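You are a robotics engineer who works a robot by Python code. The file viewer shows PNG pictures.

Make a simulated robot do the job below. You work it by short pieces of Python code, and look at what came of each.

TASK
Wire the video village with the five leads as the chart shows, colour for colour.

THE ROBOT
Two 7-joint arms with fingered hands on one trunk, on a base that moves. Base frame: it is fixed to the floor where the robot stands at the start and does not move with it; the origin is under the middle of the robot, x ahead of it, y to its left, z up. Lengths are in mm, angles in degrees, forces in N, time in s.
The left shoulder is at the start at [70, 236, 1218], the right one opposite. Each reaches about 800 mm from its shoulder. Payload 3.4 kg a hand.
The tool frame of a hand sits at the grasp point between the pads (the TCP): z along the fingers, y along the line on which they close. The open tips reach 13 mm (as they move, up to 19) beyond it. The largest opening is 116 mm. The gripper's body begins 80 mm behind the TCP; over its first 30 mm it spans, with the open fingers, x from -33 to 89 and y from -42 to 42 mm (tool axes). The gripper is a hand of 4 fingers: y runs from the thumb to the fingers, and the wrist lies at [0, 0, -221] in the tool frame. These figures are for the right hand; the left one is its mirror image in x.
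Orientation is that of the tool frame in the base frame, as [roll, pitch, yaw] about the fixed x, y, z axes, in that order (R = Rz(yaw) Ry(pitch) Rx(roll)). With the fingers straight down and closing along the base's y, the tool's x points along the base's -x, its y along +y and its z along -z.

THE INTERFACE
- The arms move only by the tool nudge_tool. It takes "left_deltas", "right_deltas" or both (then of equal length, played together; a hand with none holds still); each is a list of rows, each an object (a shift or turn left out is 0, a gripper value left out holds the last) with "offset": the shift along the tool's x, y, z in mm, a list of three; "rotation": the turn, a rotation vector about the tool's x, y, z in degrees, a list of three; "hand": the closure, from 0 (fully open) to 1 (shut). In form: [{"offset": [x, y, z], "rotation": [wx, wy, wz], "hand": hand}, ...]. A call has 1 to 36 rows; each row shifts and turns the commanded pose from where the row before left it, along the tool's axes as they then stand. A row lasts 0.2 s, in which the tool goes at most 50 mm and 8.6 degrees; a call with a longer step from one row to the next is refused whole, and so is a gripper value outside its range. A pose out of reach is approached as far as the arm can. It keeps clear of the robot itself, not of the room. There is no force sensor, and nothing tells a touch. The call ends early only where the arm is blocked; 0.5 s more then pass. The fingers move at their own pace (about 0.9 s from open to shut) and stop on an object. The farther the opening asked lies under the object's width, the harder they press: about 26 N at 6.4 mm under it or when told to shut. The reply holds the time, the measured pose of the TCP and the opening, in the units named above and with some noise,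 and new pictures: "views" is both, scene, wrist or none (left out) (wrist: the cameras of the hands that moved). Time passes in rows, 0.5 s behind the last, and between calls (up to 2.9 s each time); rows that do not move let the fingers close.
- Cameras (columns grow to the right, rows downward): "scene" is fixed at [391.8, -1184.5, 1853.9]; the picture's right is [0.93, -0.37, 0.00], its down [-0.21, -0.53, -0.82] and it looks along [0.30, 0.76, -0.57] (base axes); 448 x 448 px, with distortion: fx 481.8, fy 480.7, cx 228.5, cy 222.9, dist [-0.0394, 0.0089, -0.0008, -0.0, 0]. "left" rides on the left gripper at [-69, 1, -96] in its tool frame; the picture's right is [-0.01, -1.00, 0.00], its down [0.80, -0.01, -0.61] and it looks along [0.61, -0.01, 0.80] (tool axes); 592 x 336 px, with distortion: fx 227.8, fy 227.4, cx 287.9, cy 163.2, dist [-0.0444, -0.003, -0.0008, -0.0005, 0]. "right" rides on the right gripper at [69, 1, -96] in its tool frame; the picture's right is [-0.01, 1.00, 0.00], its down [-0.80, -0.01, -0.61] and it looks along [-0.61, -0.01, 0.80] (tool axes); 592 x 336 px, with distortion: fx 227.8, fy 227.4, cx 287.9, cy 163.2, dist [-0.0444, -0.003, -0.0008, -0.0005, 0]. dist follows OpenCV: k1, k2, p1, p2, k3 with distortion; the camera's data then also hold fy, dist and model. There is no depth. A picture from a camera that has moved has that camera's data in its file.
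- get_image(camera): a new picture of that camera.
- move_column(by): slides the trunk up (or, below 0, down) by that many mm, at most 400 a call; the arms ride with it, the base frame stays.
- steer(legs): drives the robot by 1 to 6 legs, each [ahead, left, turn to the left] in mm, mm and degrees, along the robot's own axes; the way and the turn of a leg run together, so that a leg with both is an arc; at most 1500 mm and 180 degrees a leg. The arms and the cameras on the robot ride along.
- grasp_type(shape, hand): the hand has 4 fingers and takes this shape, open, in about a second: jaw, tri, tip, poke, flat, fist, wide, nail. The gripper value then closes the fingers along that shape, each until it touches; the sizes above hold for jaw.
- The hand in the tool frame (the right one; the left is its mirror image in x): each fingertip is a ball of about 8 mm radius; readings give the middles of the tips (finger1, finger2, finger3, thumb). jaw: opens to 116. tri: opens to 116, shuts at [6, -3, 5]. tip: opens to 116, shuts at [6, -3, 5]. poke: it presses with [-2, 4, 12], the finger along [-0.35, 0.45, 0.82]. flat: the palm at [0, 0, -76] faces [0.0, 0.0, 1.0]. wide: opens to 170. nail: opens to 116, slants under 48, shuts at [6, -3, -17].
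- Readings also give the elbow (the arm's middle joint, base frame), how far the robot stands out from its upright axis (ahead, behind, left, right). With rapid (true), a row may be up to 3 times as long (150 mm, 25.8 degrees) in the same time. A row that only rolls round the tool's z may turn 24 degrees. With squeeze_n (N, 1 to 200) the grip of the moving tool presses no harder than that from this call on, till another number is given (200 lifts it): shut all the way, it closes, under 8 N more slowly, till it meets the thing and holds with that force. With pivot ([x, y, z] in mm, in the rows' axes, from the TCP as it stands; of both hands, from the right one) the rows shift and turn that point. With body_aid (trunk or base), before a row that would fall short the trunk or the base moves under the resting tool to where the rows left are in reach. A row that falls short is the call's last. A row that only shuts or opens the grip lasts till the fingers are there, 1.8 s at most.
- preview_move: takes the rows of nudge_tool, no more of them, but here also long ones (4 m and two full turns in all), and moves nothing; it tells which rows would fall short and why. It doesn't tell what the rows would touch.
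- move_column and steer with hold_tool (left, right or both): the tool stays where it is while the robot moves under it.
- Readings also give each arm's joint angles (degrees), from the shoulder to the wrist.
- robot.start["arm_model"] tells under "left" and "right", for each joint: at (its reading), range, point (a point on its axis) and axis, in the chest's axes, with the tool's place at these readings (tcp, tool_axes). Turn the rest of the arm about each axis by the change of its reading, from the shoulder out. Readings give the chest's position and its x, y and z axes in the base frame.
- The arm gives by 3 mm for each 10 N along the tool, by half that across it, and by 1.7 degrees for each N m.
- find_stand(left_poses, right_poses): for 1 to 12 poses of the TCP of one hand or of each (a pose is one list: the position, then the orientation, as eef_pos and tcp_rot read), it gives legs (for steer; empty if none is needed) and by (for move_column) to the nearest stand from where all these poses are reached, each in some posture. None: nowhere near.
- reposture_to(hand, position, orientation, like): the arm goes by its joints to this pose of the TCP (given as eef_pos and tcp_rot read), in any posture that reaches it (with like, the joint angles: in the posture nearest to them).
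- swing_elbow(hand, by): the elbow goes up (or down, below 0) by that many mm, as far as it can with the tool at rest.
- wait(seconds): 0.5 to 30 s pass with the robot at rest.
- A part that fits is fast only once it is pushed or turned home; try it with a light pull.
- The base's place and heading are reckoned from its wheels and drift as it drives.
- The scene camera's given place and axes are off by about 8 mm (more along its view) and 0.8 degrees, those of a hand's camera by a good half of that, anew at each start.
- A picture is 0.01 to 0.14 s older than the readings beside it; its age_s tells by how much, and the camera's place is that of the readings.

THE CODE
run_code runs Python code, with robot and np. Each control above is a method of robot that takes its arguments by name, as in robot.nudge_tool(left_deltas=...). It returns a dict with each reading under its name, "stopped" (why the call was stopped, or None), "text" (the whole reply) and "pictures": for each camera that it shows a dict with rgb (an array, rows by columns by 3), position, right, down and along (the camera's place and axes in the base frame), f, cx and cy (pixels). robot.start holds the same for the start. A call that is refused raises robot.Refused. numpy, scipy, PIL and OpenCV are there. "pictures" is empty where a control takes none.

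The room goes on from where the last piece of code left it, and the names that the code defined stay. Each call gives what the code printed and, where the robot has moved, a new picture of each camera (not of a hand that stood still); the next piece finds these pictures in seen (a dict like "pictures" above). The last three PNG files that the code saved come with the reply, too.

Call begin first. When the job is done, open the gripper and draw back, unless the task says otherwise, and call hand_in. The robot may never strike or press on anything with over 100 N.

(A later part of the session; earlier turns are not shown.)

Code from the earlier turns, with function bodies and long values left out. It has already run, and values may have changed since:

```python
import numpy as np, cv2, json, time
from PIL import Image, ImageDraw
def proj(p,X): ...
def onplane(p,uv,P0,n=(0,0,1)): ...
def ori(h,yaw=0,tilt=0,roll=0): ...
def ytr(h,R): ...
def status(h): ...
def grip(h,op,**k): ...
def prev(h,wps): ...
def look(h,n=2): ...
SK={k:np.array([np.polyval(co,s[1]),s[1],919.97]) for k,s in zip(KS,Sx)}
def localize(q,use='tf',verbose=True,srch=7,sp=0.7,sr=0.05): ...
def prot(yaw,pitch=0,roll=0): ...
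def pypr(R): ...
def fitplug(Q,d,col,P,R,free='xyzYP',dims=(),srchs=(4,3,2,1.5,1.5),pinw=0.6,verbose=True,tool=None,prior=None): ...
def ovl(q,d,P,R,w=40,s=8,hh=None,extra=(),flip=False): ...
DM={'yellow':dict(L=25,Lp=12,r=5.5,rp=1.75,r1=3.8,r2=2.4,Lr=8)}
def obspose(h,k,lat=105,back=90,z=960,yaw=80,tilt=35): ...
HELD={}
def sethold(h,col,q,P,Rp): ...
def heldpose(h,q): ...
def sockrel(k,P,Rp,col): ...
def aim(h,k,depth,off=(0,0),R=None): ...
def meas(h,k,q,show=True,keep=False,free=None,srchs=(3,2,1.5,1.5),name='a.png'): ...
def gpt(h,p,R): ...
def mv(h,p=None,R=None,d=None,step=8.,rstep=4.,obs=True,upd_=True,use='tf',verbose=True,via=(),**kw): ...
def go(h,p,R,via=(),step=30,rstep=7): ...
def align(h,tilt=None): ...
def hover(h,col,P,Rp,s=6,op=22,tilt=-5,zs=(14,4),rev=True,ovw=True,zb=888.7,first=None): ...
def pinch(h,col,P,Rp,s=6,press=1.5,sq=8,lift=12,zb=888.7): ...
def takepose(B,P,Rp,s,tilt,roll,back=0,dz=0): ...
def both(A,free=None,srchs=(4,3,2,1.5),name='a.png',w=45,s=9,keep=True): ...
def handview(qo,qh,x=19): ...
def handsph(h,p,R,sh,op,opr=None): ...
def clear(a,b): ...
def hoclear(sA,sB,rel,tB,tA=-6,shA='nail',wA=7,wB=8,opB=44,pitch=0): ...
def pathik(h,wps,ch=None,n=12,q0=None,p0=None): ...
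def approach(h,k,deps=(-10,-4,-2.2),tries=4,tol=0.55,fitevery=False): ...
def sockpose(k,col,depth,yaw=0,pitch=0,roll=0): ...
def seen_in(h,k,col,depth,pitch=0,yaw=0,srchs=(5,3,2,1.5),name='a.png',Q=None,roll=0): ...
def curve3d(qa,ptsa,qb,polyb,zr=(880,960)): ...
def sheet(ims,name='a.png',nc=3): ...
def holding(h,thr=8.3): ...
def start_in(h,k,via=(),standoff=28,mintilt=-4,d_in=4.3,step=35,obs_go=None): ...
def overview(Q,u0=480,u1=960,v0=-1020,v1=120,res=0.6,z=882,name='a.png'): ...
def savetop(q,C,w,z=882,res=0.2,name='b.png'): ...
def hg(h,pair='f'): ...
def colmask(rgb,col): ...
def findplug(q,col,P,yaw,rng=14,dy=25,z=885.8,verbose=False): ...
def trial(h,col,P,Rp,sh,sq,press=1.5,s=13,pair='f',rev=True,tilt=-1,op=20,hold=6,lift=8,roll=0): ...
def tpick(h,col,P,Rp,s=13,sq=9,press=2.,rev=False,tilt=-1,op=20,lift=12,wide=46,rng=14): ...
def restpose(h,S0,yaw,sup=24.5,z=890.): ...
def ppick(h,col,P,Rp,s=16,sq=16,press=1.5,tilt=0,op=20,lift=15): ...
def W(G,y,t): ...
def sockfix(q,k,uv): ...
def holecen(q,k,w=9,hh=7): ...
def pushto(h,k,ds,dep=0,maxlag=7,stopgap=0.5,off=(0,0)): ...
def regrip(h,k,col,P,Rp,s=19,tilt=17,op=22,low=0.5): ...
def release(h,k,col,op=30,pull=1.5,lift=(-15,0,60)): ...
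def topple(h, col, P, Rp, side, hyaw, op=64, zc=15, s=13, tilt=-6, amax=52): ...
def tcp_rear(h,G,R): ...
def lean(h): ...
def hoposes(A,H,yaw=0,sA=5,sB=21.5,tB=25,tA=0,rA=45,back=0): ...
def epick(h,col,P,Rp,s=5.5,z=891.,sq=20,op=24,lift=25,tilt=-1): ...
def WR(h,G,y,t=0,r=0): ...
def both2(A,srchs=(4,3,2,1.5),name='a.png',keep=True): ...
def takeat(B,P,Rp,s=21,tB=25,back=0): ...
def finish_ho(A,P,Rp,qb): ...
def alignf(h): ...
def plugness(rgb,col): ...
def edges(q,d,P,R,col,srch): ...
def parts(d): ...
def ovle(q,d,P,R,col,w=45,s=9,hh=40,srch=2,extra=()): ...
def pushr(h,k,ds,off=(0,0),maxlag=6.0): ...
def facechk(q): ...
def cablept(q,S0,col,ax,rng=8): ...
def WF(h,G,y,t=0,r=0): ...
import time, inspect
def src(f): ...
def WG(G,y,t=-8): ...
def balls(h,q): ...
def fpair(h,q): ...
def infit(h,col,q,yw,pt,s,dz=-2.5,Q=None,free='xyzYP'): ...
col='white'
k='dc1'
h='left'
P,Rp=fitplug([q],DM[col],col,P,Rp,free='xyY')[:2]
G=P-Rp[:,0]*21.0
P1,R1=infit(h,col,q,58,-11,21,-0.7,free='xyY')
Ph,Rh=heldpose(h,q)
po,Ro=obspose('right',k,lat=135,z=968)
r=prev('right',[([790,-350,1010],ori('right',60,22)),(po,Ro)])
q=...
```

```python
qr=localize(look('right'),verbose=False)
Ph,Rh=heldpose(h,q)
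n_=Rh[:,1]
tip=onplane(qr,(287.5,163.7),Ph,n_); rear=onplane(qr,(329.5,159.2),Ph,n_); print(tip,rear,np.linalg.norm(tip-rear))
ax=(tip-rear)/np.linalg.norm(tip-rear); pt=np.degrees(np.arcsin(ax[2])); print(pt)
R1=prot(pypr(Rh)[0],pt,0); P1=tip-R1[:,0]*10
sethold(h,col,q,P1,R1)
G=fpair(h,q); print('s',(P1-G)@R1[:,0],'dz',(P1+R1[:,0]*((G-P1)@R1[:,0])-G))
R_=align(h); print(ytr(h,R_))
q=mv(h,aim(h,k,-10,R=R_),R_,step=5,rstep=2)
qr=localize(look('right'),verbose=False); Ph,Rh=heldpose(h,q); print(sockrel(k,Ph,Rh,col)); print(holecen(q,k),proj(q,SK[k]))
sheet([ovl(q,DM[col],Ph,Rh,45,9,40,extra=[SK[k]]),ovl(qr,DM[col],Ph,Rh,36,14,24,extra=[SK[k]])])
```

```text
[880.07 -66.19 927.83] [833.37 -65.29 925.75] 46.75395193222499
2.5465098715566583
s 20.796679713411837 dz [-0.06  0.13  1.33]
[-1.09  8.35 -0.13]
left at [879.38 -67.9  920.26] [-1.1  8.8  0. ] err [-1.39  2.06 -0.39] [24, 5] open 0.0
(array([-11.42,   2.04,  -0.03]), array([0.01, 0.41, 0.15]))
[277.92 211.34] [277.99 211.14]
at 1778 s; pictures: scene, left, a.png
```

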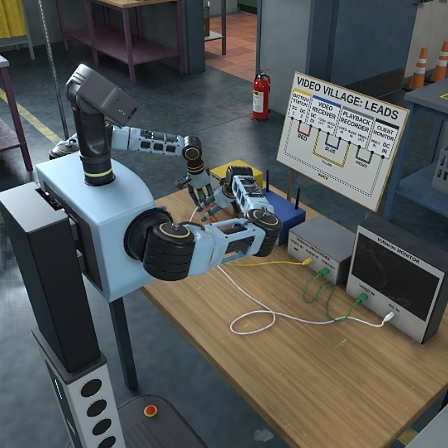

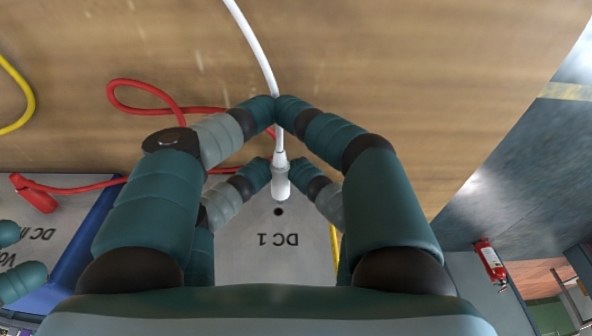

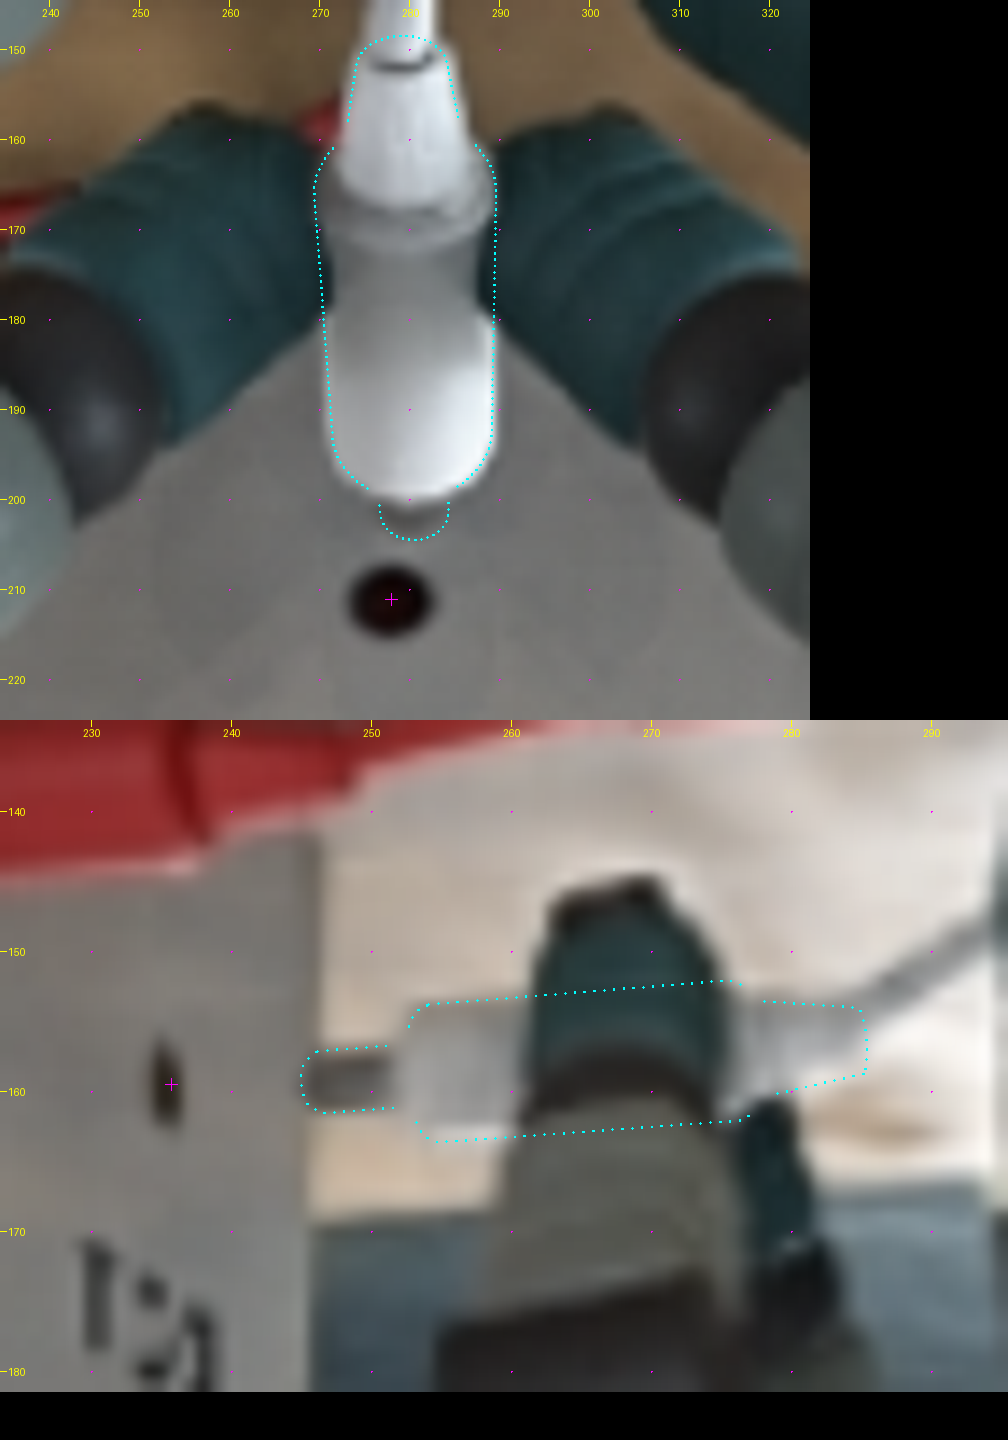

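```python
r_=approach(h,k,deps=(-6,-2.2))
q=localize(look(h),verbose=False); qr=localize(look('right'),verbose=False); Ph,Rh=heldpose(h,q); print(sockrel(k,Ph,Rh,col))
sheet([ovl(q,DM[col],Ph,Rh,45,9,40,extra=[SK[k]]),ovl(qr,DM[col],Ph,Rh,36,12,24,extra=[SK[k]])])
```

```text
tip [-5.89 -0.67 -0.79] open 0.0
  tip [-2.64  0.04  0.31] open 0.0
(array([-2.65,  0.05,  0.33]), array([0.01, 0.38, 0.12]))
at 1780 s; pictures: scene, left, a.png
```

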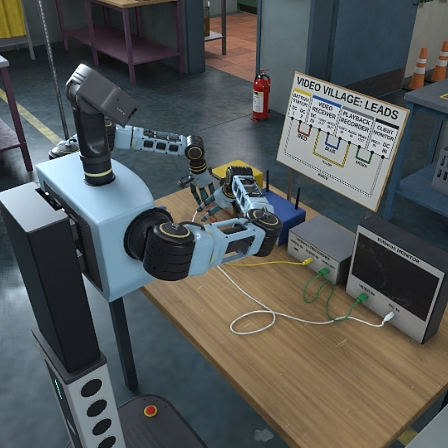

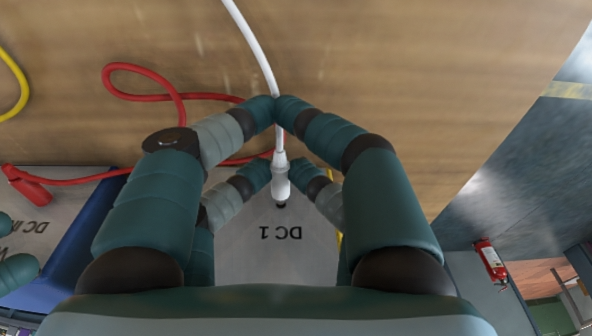

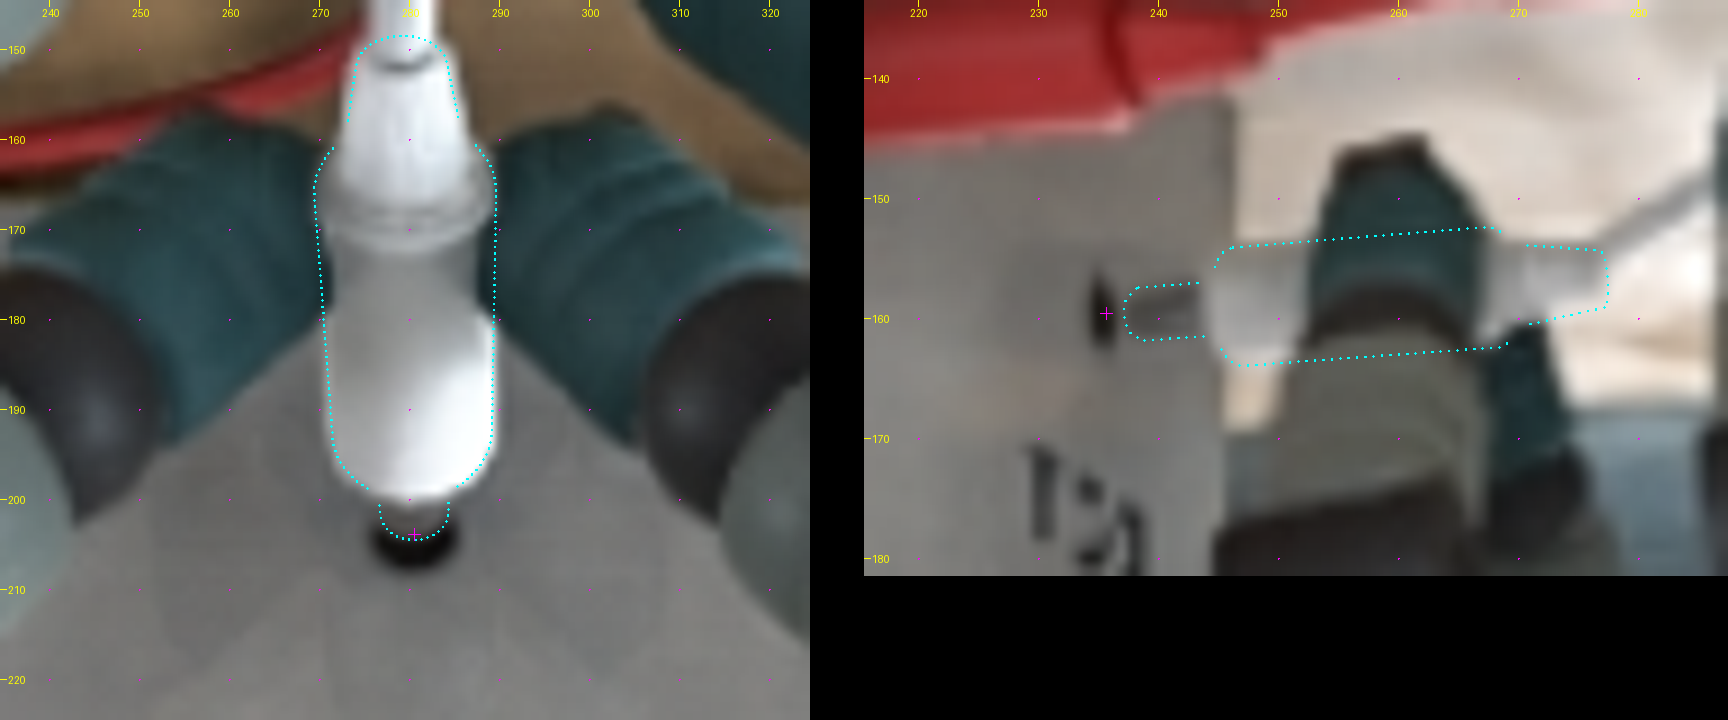

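```python
q,q2=pushr(h,k,[3,5.5,7.2,8.5],off=(0,0),maxlag=4)
print(hg(h),q['tips'])
```

```text
cmd 3 rigid tip [ 2.5  -0.29 -0.04] lag 0.5 [17, 6]
 cmd 5.5 rigid tip [ 3.97 -0.33  0.49] lag 1.53 [18, 6]
 cmd 7.2 rigid tip [ 5.75 -0.5   0.17] lag 1.45 [16, 6]
 cmd 8.5 rigid tip [ 6.59 -0.67  0.71] lag 1.91 [15, 6]
11.0 [[-19.3   6.8   7. ]
 [ 18.4  10.6   4.2]
 [ 19.1 -11.4   3.8]
 [-18.6  -4.4   5.5]]
at 1783 s; pictures: scene, left, a.png
```

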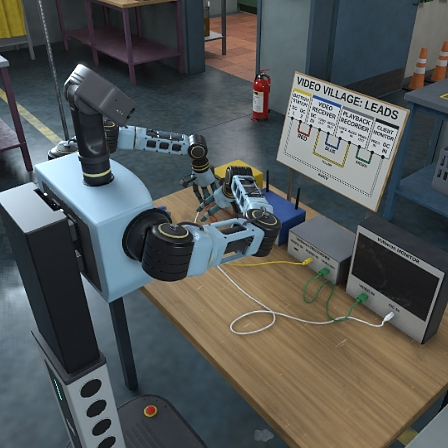

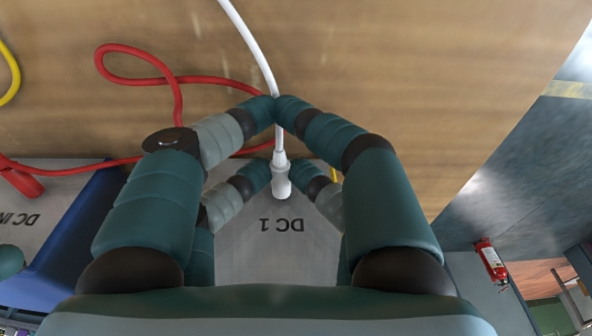

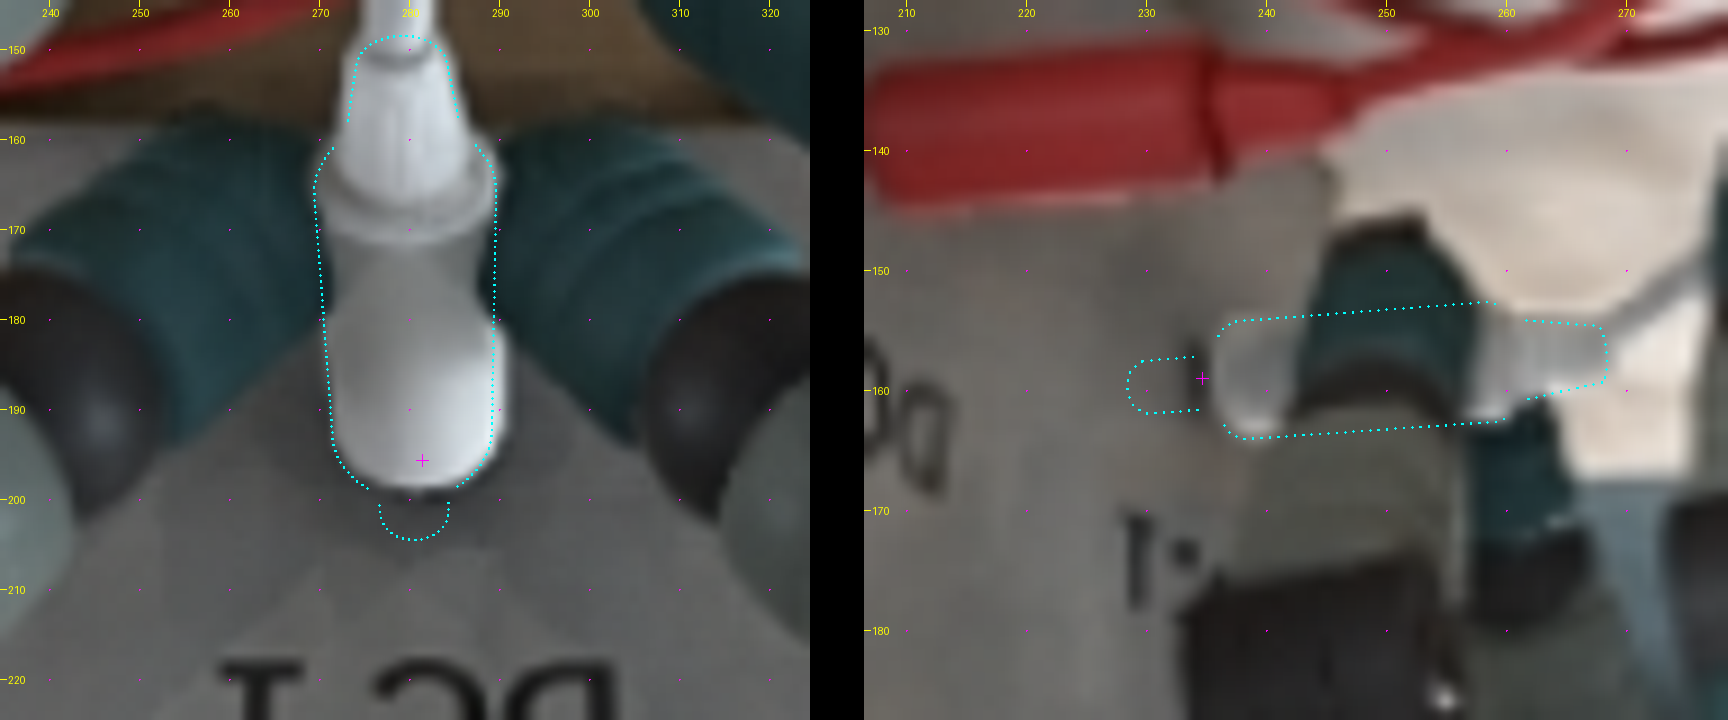

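```python
grip(h,0,squeeze_n=26); print(hg(h),hg(h,'r'))
q,q2=pushr(h,k,[10,11.7,13.2],off=(0.5,-0.6),maxlag=6)
Image.fromarray(q2['rgb']).crop((170,130,370,336)).resize((1000,1030),Image.BICUBIC).save('b.png')
print(facechk(q2)[:3])
```

```text
10.25 4.75
 cmd 10 rigid tip [ 9.5  -0.91 -0.66] lag 0.5 [14, 5]
 cmd 11.7 rigid tip [ 9.67 -0.37 -0.51] lag 2.03 [14, 5]
 cmd 13.2 rigid tip [10.8  -0.15 -0.47] lag 2.4 [15, 5]
[[-230.15    0.07    0.11]
 [-141.37    0.46    0.12]
 [-120.57    0.42    0.18]]
at 1785 s; pictures: scene, left, a.png, b.png
```

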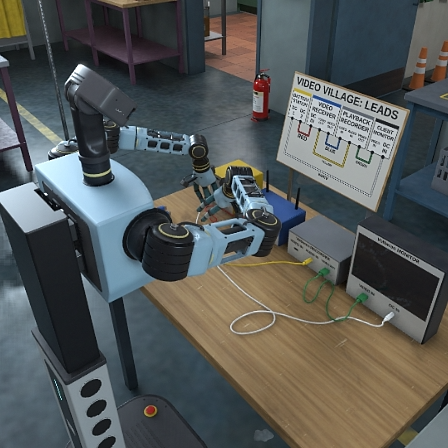

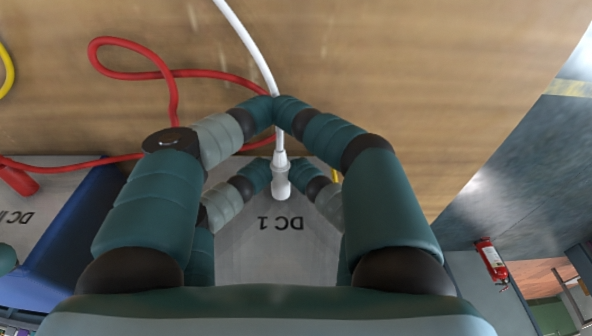

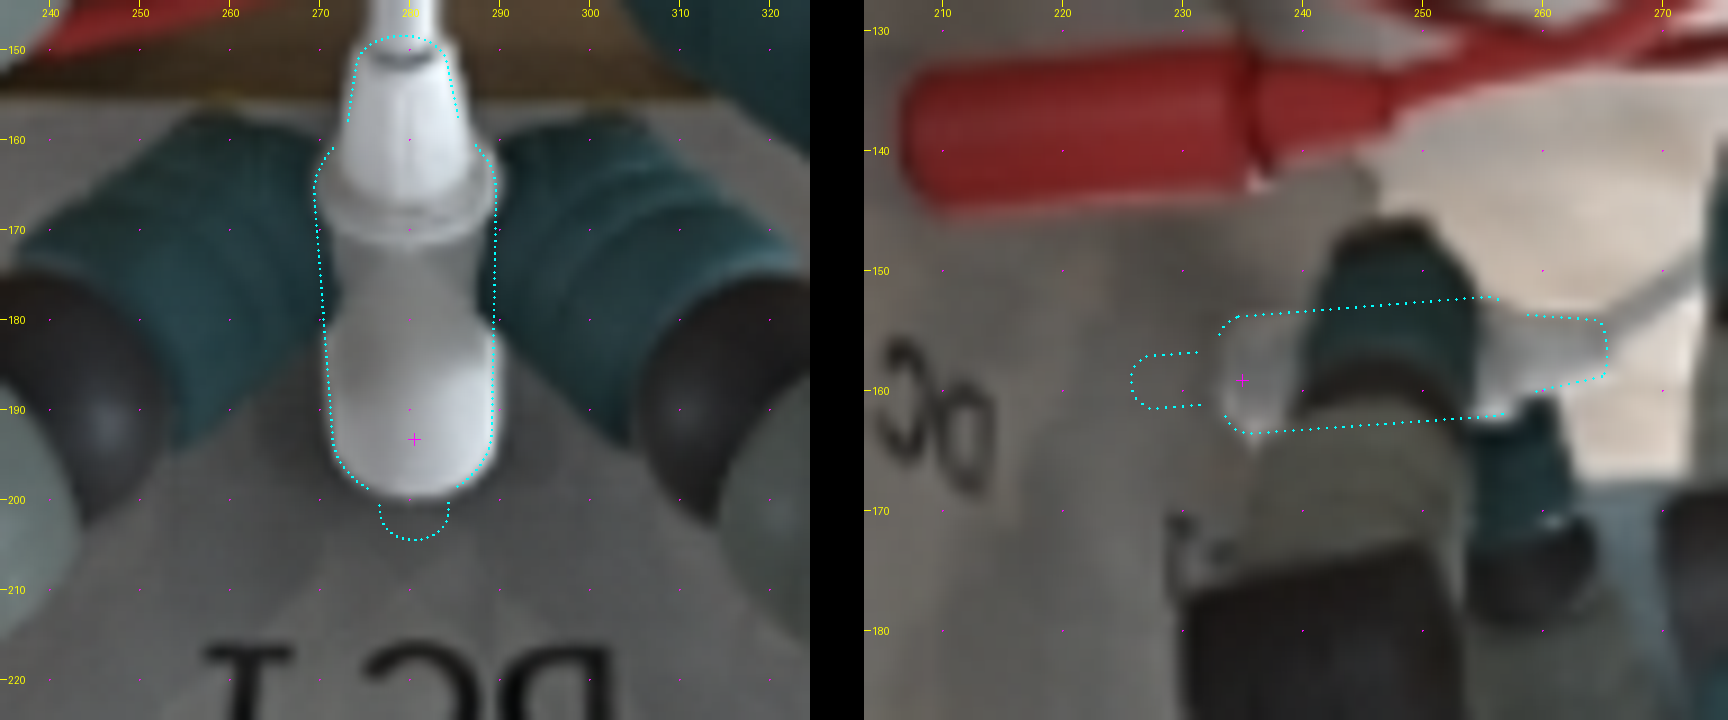

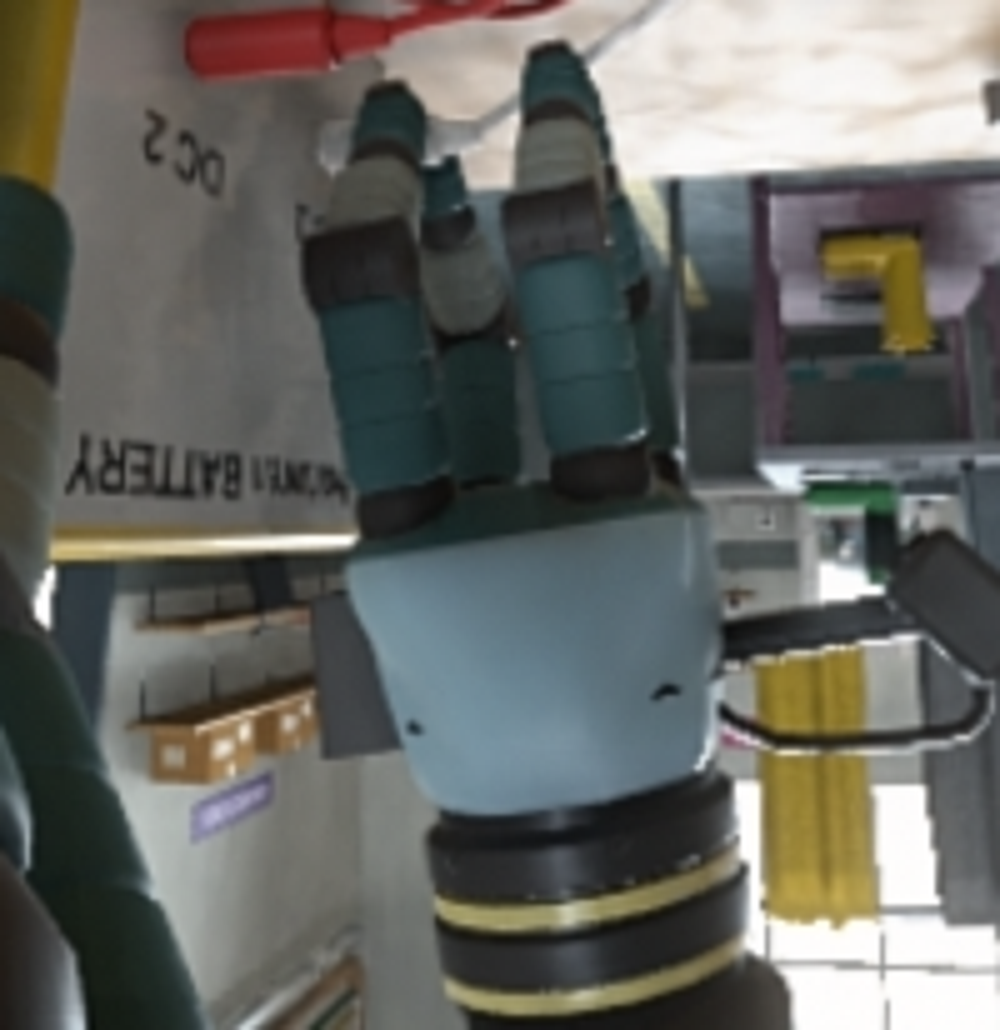

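```python
q,q2=pushr(h,k,[14.5,15.8,16.6],off=(0.4,-0.3),maxlag=5.3)
print(facechk(q2)[:3])
q,q2=pushr(h,k,[12,10.5,8.5,10.4,13.5,10.8],off=(0.2,-0.2),maxlag=5.3)
```

```text
cmd 14.5 rigid tip [10.92 -0.05 -0.06] lag 3.58 [16, 5]
 cmd 15.8 rigid tip [11.01 -0.18  0.13] lag 4.79 [13, 5]
 cmd 16.6 rigid tip [11.1  -0.11  0.15] lag 5.5 [16, 5]
[[-230.15    0.07    0.09]
 [-141.37    0.47    0.09]
 [-120.57    0.45    0.08]]
 cmd 12 rigid tip [10.71 -0.37  0.23] lag 1.29 [14, 5]
 cmd 10.5 rigid tip [10.63 -0.41  0.21] lag -0.13 [13, 5]
 cmd 8.5 rigid tip [10.32 -0.42  0.28] lag -1.82 [13, 5]
 cmd 10.4 rigid tip [10.46 -0.43  0.34] lag -0.06 [14, 5]
 cmd 13.5 rigid tip [10.67 -0.37  0.11] lag 2.83 [14, 5]
 cmd 10.8 rigid tip [10.74 -0.35 -0.03] lag 0.06 [13, 5]
at 1792 s; pictures: scene, a.png
```

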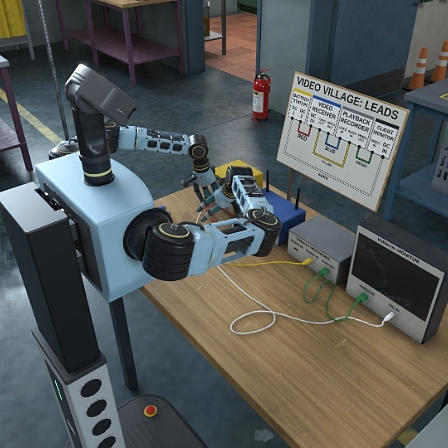

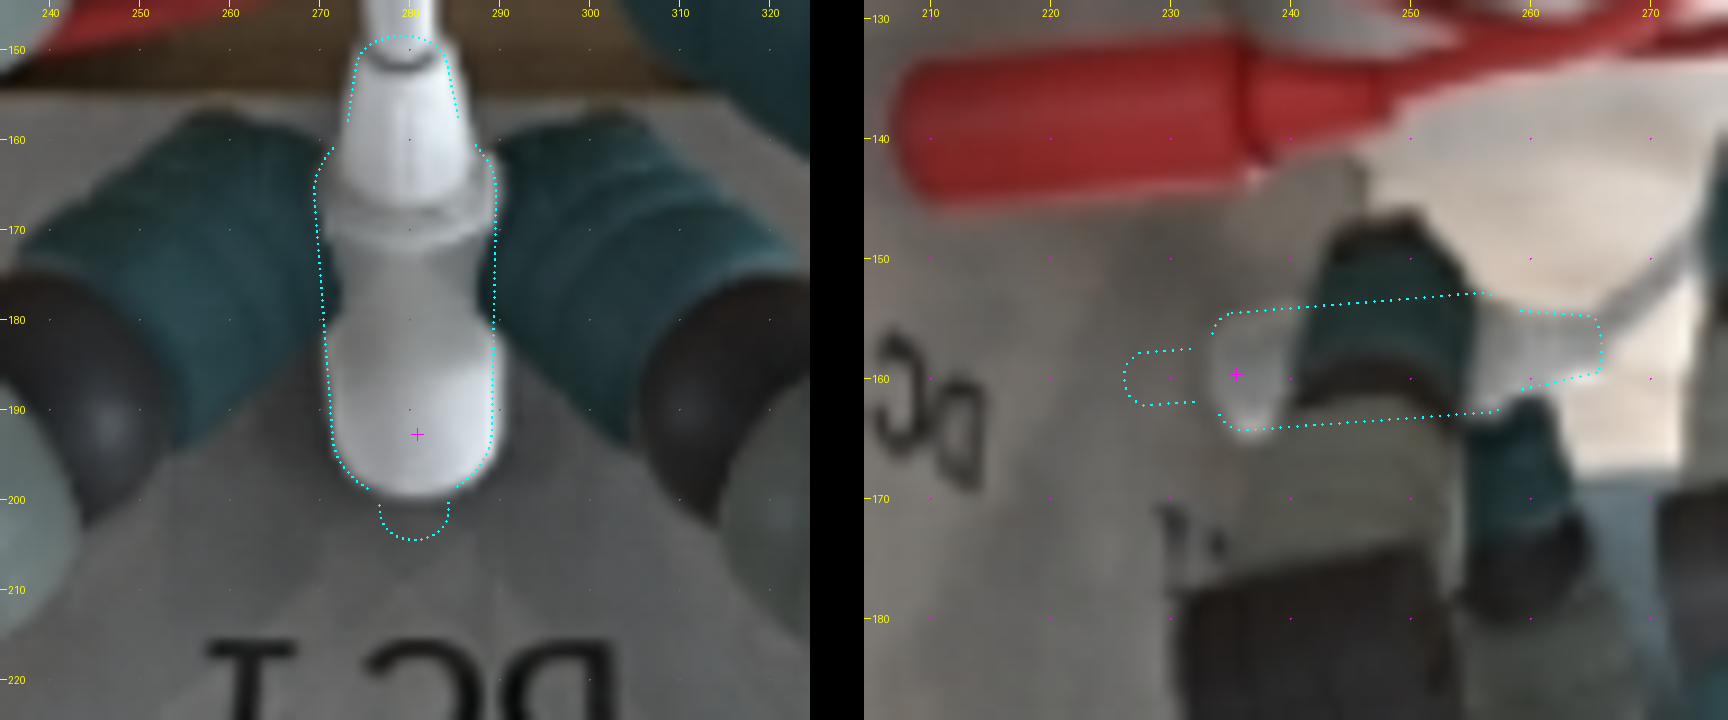

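```python
grip(h,30)
mv(h,d=[-22,0,50],verbose=False)
P,Rp,Q=seen_in(h,k,col,9.9,srchs=(3,2,1.5))
HELD.pop(h,None); status(h)
```

```text
in socket: depth 9.86 gap 0.14 ypr [ 0.1 -1.2  0. ] [[24, 6], [70, 8]]
  pads: s 42.05 axis rel. pads (y,z) [-1.01 47.93]
left p [880.9 -70.2 971.8] ytr [-1.1  8.8  0. ] open 30.6 q [83.5, 55.5, -91.7, 89.2, 81.3, -75.5, -56.2] elb [ 585.   82. 1234.] chest [ 334. -370. 1252.] t 1794.9
at 1795 s; pictures: scene, left, a.png
```

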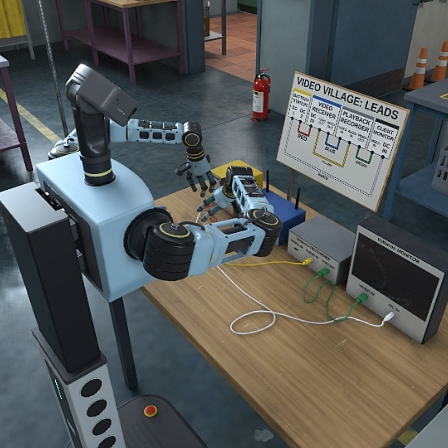

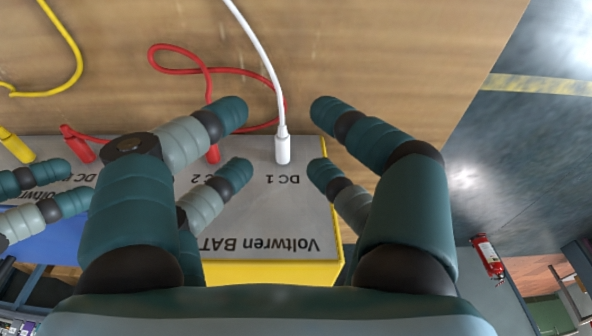

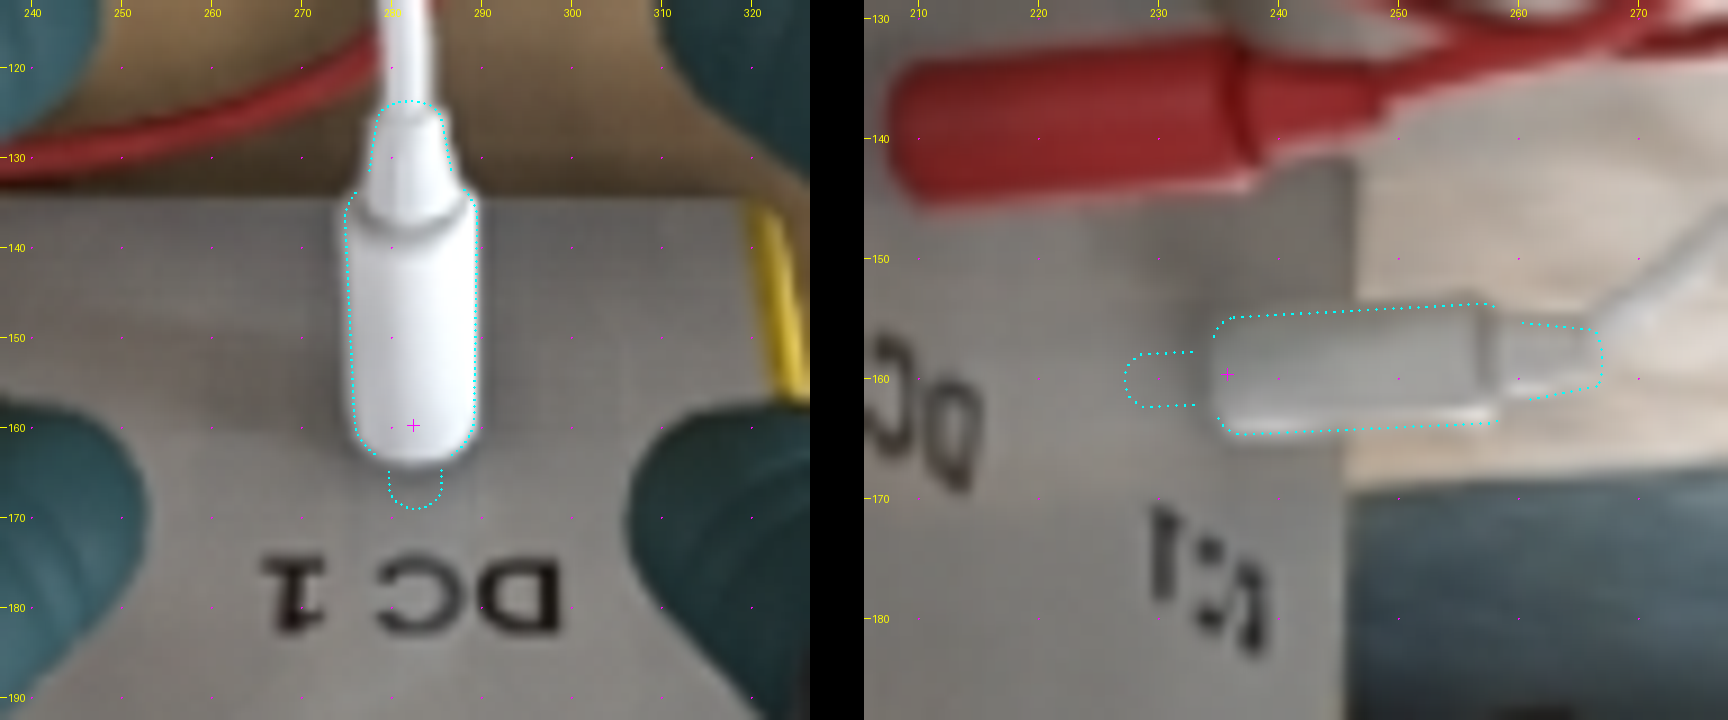

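```python
import dis
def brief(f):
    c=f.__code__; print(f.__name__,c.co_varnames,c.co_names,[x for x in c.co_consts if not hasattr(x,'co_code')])
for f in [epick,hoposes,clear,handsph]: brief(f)
o=hoposes('left',np.array([780,-250,950.]),sA=6.3,rA=50,back=60)
print(len(o))
for x in o:
    if isinstance(x,tuple): print([np.round(y,2).tolist() for y in x])
    else: print(x)
go('right',[740,-480,1040],ori('right',20,0),via=[([800,-290,1020],ori('right',65,22))])
go('left',[770,0,975],ori('left',0,-25),via=[([820,-50,1000],ori('left',0,0))])
grip('left',116)
ql=localize(look('left'));qr=localize(look('right'))
overview([ql,qr],u0=560,v0=-600,v1=120,res=0.4)
```

```text
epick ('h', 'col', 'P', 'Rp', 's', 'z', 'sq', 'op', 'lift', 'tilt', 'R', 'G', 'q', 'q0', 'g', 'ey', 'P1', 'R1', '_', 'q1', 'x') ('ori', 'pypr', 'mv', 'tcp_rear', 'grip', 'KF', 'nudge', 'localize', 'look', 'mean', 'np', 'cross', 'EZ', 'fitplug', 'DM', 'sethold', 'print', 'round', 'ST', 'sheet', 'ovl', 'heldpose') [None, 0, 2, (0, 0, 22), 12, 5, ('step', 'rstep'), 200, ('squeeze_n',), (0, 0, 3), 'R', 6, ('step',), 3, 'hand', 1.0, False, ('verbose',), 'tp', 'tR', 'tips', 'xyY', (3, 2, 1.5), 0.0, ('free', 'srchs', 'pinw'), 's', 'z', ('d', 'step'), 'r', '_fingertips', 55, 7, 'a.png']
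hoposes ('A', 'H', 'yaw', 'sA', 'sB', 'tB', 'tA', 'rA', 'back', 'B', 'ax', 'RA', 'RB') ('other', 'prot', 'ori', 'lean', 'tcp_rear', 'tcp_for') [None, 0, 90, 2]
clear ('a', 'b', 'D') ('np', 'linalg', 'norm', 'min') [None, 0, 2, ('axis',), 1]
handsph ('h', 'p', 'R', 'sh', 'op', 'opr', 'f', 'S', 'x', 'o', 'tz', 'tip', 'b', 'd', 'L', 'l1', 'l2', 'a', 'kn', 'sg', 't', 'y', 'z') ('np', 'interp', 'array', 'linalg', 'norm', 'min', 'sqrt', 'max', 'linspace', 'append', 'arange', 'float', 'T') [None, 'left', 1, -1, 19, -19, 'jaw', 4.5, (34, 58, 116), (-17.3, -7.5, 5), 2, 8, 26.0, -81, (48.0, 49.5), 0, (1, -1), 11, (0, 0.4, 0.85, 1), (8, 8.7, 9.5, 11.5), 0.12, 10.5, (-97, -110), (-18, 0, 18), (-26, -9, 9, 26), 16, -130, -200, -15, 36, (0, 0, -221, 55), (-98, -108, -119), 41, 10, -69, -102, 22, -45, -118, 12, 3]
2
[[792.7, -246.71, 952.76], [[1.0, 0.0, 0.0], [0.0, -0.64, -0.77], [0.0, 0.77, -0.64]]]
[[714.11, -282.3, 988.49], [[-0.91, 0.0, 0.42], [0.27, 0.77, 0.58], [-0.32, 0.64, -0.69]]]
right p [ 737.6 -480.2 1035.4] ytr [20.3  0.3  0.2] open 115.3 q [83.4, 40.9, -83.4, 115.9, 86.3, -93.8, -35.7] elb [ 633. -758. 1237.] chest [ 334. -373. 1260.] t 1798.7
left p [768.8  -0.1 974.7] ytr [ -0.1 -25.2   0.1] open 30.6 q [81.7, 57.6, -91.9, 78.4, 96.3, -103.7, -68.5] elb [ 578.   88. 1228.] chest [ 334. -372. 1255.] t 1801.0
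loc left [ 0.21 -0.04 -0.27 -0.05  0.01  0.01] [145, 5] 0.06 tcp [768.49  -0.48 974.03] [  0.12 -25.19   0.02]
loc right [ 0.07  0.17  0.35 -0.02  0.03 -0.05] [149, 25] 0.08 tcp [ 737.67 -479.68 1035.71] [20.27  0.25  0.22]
at 1802 s; pictures: scene, right, left, a.png
```

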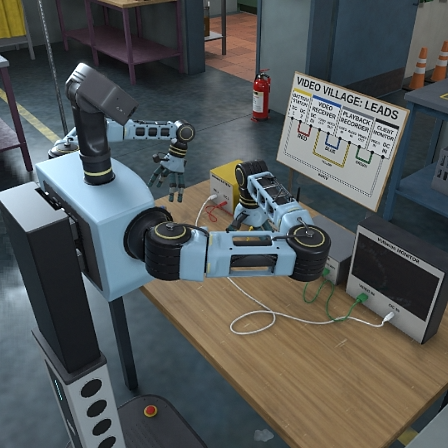

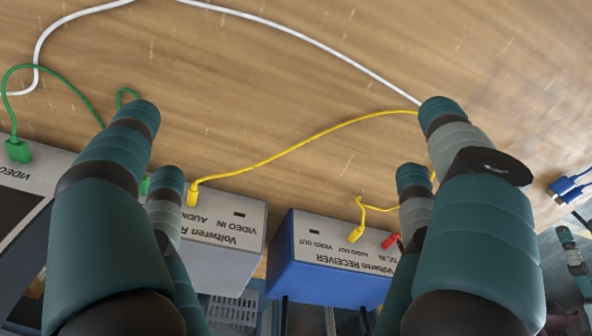

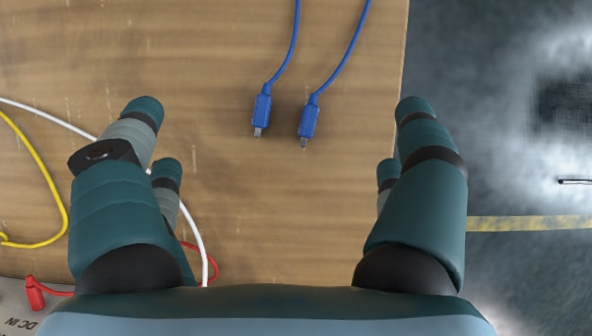

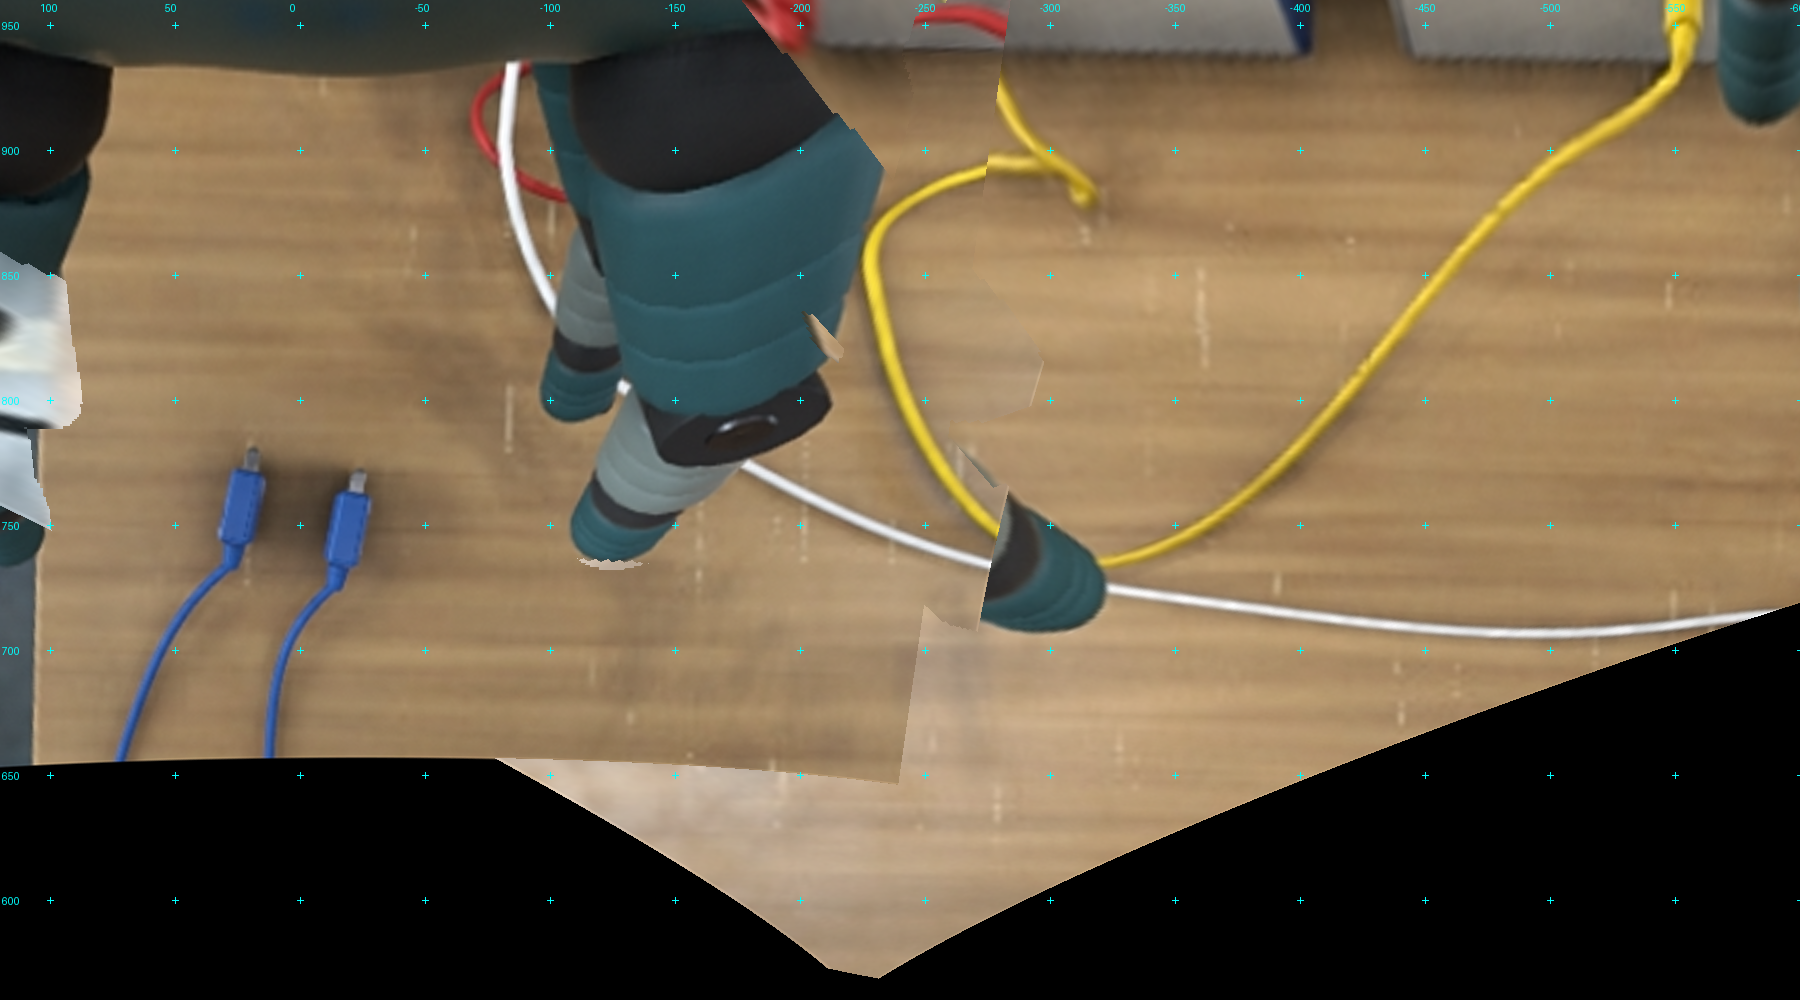

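```python
col='blue'; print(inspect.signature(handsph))
B1=fitplug([ql],DM[col],col,np.array([763.5,-22,890.1]),prot(-10,0,90),free='xyY',pinw=0.2)[:2]
B2=fitplug([ql],DM[col],col,np.array([772.5,20,890.1]),prot(-10,0,90),free='xyY',pinw=0.2)[:2]
sheet([ovl(ql,DM[col],*B1,40,9,40),ovl(ql,DM[col],*B2,40,9,40)])
H=np.array([800,-300,950.])
for sA in (6.3,5.5):
  for dz in (0,3,6.5):
    (pa,Ra),(pb,Rb)=hoposes('left',H,sA=sA,sB=20.5,rA=50,back=0)
    pa=pa-Ra[:,2]*dz
    out=[]
    for op in (40,28,18):
        a=handsph('left',pa,Ra,'jaw',0,12); b=handsph('right',pb,Rb,'jaw',op,op if op>20 else 2)
        out.append(round(float(clear(a,b)),1))
    print(sA,dz,out)
```

```text
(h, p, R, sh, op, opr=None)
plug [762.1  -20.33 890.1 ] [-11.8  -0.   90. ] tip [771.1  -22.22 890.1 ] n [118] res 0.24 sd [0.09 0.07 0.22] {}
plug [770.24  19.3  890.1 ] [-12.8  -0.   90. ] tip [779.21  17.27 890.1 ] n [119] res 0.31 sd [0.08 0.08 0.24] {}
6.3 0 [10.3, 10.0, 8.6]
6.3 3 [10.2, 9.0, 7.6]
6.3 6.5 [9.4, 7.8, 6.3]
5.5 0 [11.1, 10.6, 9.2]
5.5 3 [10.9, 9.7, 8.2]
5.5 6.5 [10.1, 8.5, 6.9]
at 1802 s; pictures: a.png
```

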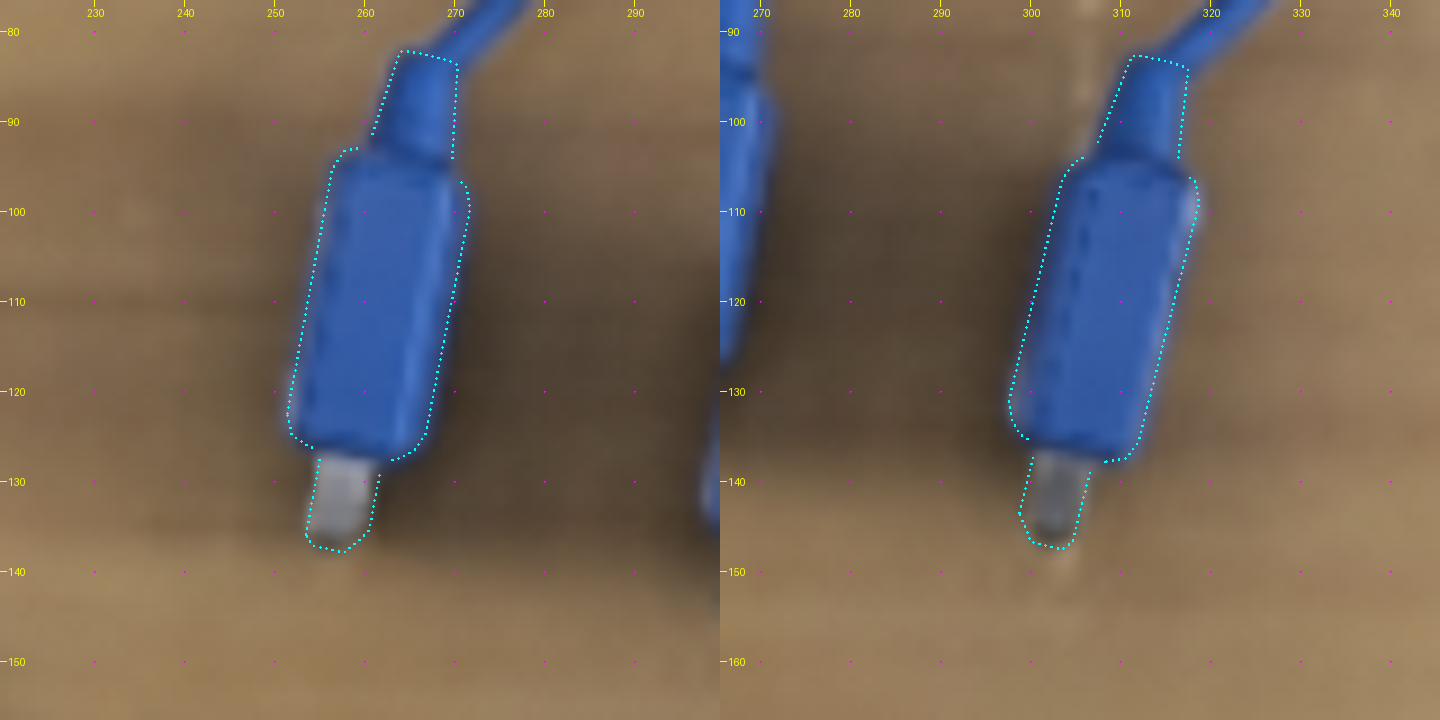

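```python
def boxclear(S,P,R):
    S=np.array(S); X=(S[:,:3]-P)@R; lo=np.array([-27.8,-10.1,-5.95]); hi=np.array([0,10.1,5.95])
    return (np.linalg.norm(X-np.clip(X,lo,hi),axis=1)-S[:,3]).min()
yw=pypr(B1[1])[0]
for op in (17,20):
  for z in (891,893,895,896.5):
    G=B1[0]-B1[1][:,0]*6.3; G[2]=z
    p,R=WR('left',G,yw,-1)
    print(op,z,round(boxclear(handsph('left',p,R,'jaw',op),*B2),1))
```

```text
Traceback (most recent call last):
  File "code264", line 9, in <module>
    print(op,z,round(boxclear(handsph('left',p,R,'jaw',op),*B2),1))
                     ~~~~~~~~^^^^^^^^^^^^^^^^^^^^^^^^^^^^^^^^^^
  File "code264", line 2, in boxclear
    S=np.array(S); X=(S[:,:3]-P)@R; lo=np.array([-27.8,-10.1,-5.95]); hi=np.array([0,10.1,5.95])
ValueError: setting an array element with a sequence. The requested array has an inhomogeneous shape after 2 dimensions. The detected shape was (2, 111) + inhomogeneous part.
at 1802 s; pictures: none, as the robot has not moved
```

```python
def boxclear(S,P,R):
    X=(np.array(S[0])-P)@R; lo=np.array([-27.8,-10.1,-5.95]); hi=np.array([0,10.1,5.95])
    return (np.linalg.norm(X-np.clip(X,lo,hi),axis=1)-np.array(S[1])).min()
for op in (17,20):
  for z in (891,893,895,896.5):
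    G=B1[0]-B1[1][:,0]*6.3; G[2]=z
    p,R=WR('left',G,yw,-1)
    print(op,z,round(boxclear(handsph('left',p,R,'jaw',op),*B2),1))
```

```text
17 891 1.2
17 893 2.4
17 895 3.5
17 896.5 4.4
20 891 0.5
20 893 1.3
20 895 2.5
20 896.5 3.5
at 1802 s; pictures: none, as the robot has not moved
```

```python
h='left'
grip(h,30)
G=B1[0]-B1[1][:,0]*6.3
go(h,*WR(h,G+[0,0,45],yw,-1))
res=epick(h,col,*B1,s=6.3,z=894,op=19,sq=20,lift=22)
q=localize(look(h),verbose=False); Ph,Rh=heldpose(h,q); print(Ph,pypr(Rh),hg(h),hg(h,'r'))
```

```text
left p [776.4 -22.  937.4] ytr [-11.9  -0.8  -0.1] open 28.3 q [76.6, 71.1, -90.6, 103.2, 82.8, -78.7, -69.1] elb [ 523.  124. 1226.] chest [ 334. -373. 1255.] t 1805.5
left at [774.05 -22.91 921.77] [-11.8  -0.9  -0.2] err [-0.54  0.05  1.8 ] [66, 0] open 28.3
left at [774.9  -22.55 902.66] [-11.9  -0.9  -0.2] err [0.31 0.39 1.64] [60, 0] open 18.2
left at [774.94 -22.23 898.99] [-11.8  -0.9  -0.2] err [0.35 0.71 1.  ] [62, 0] open 18.2
plug [762.62 -20.47 890.1 ] [-10.1  -0.   90. ] tip [771.68 -22.07 890.1 ] n [175] res 0.41 sd [0.04 0.05 0.13] {}
s 7.26 z 894.85
left at [774.97 -22.3  920.53] [-11.8  -0.8  -0.2] err [ 0.17  0.22 -0.04] [65, 0] open 3.7
[[-19.4, 13.2, 4.2], [19.0, 5.1, 4.3], [19.0, -5.4, 4.0], [-19.4, -9.2, 4.3]]
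[762.84 -20.54 911.89] [-10.05   0.03  90.01] 5.25 11.2
at 1813 s; pictures: scene, left, a.png
```

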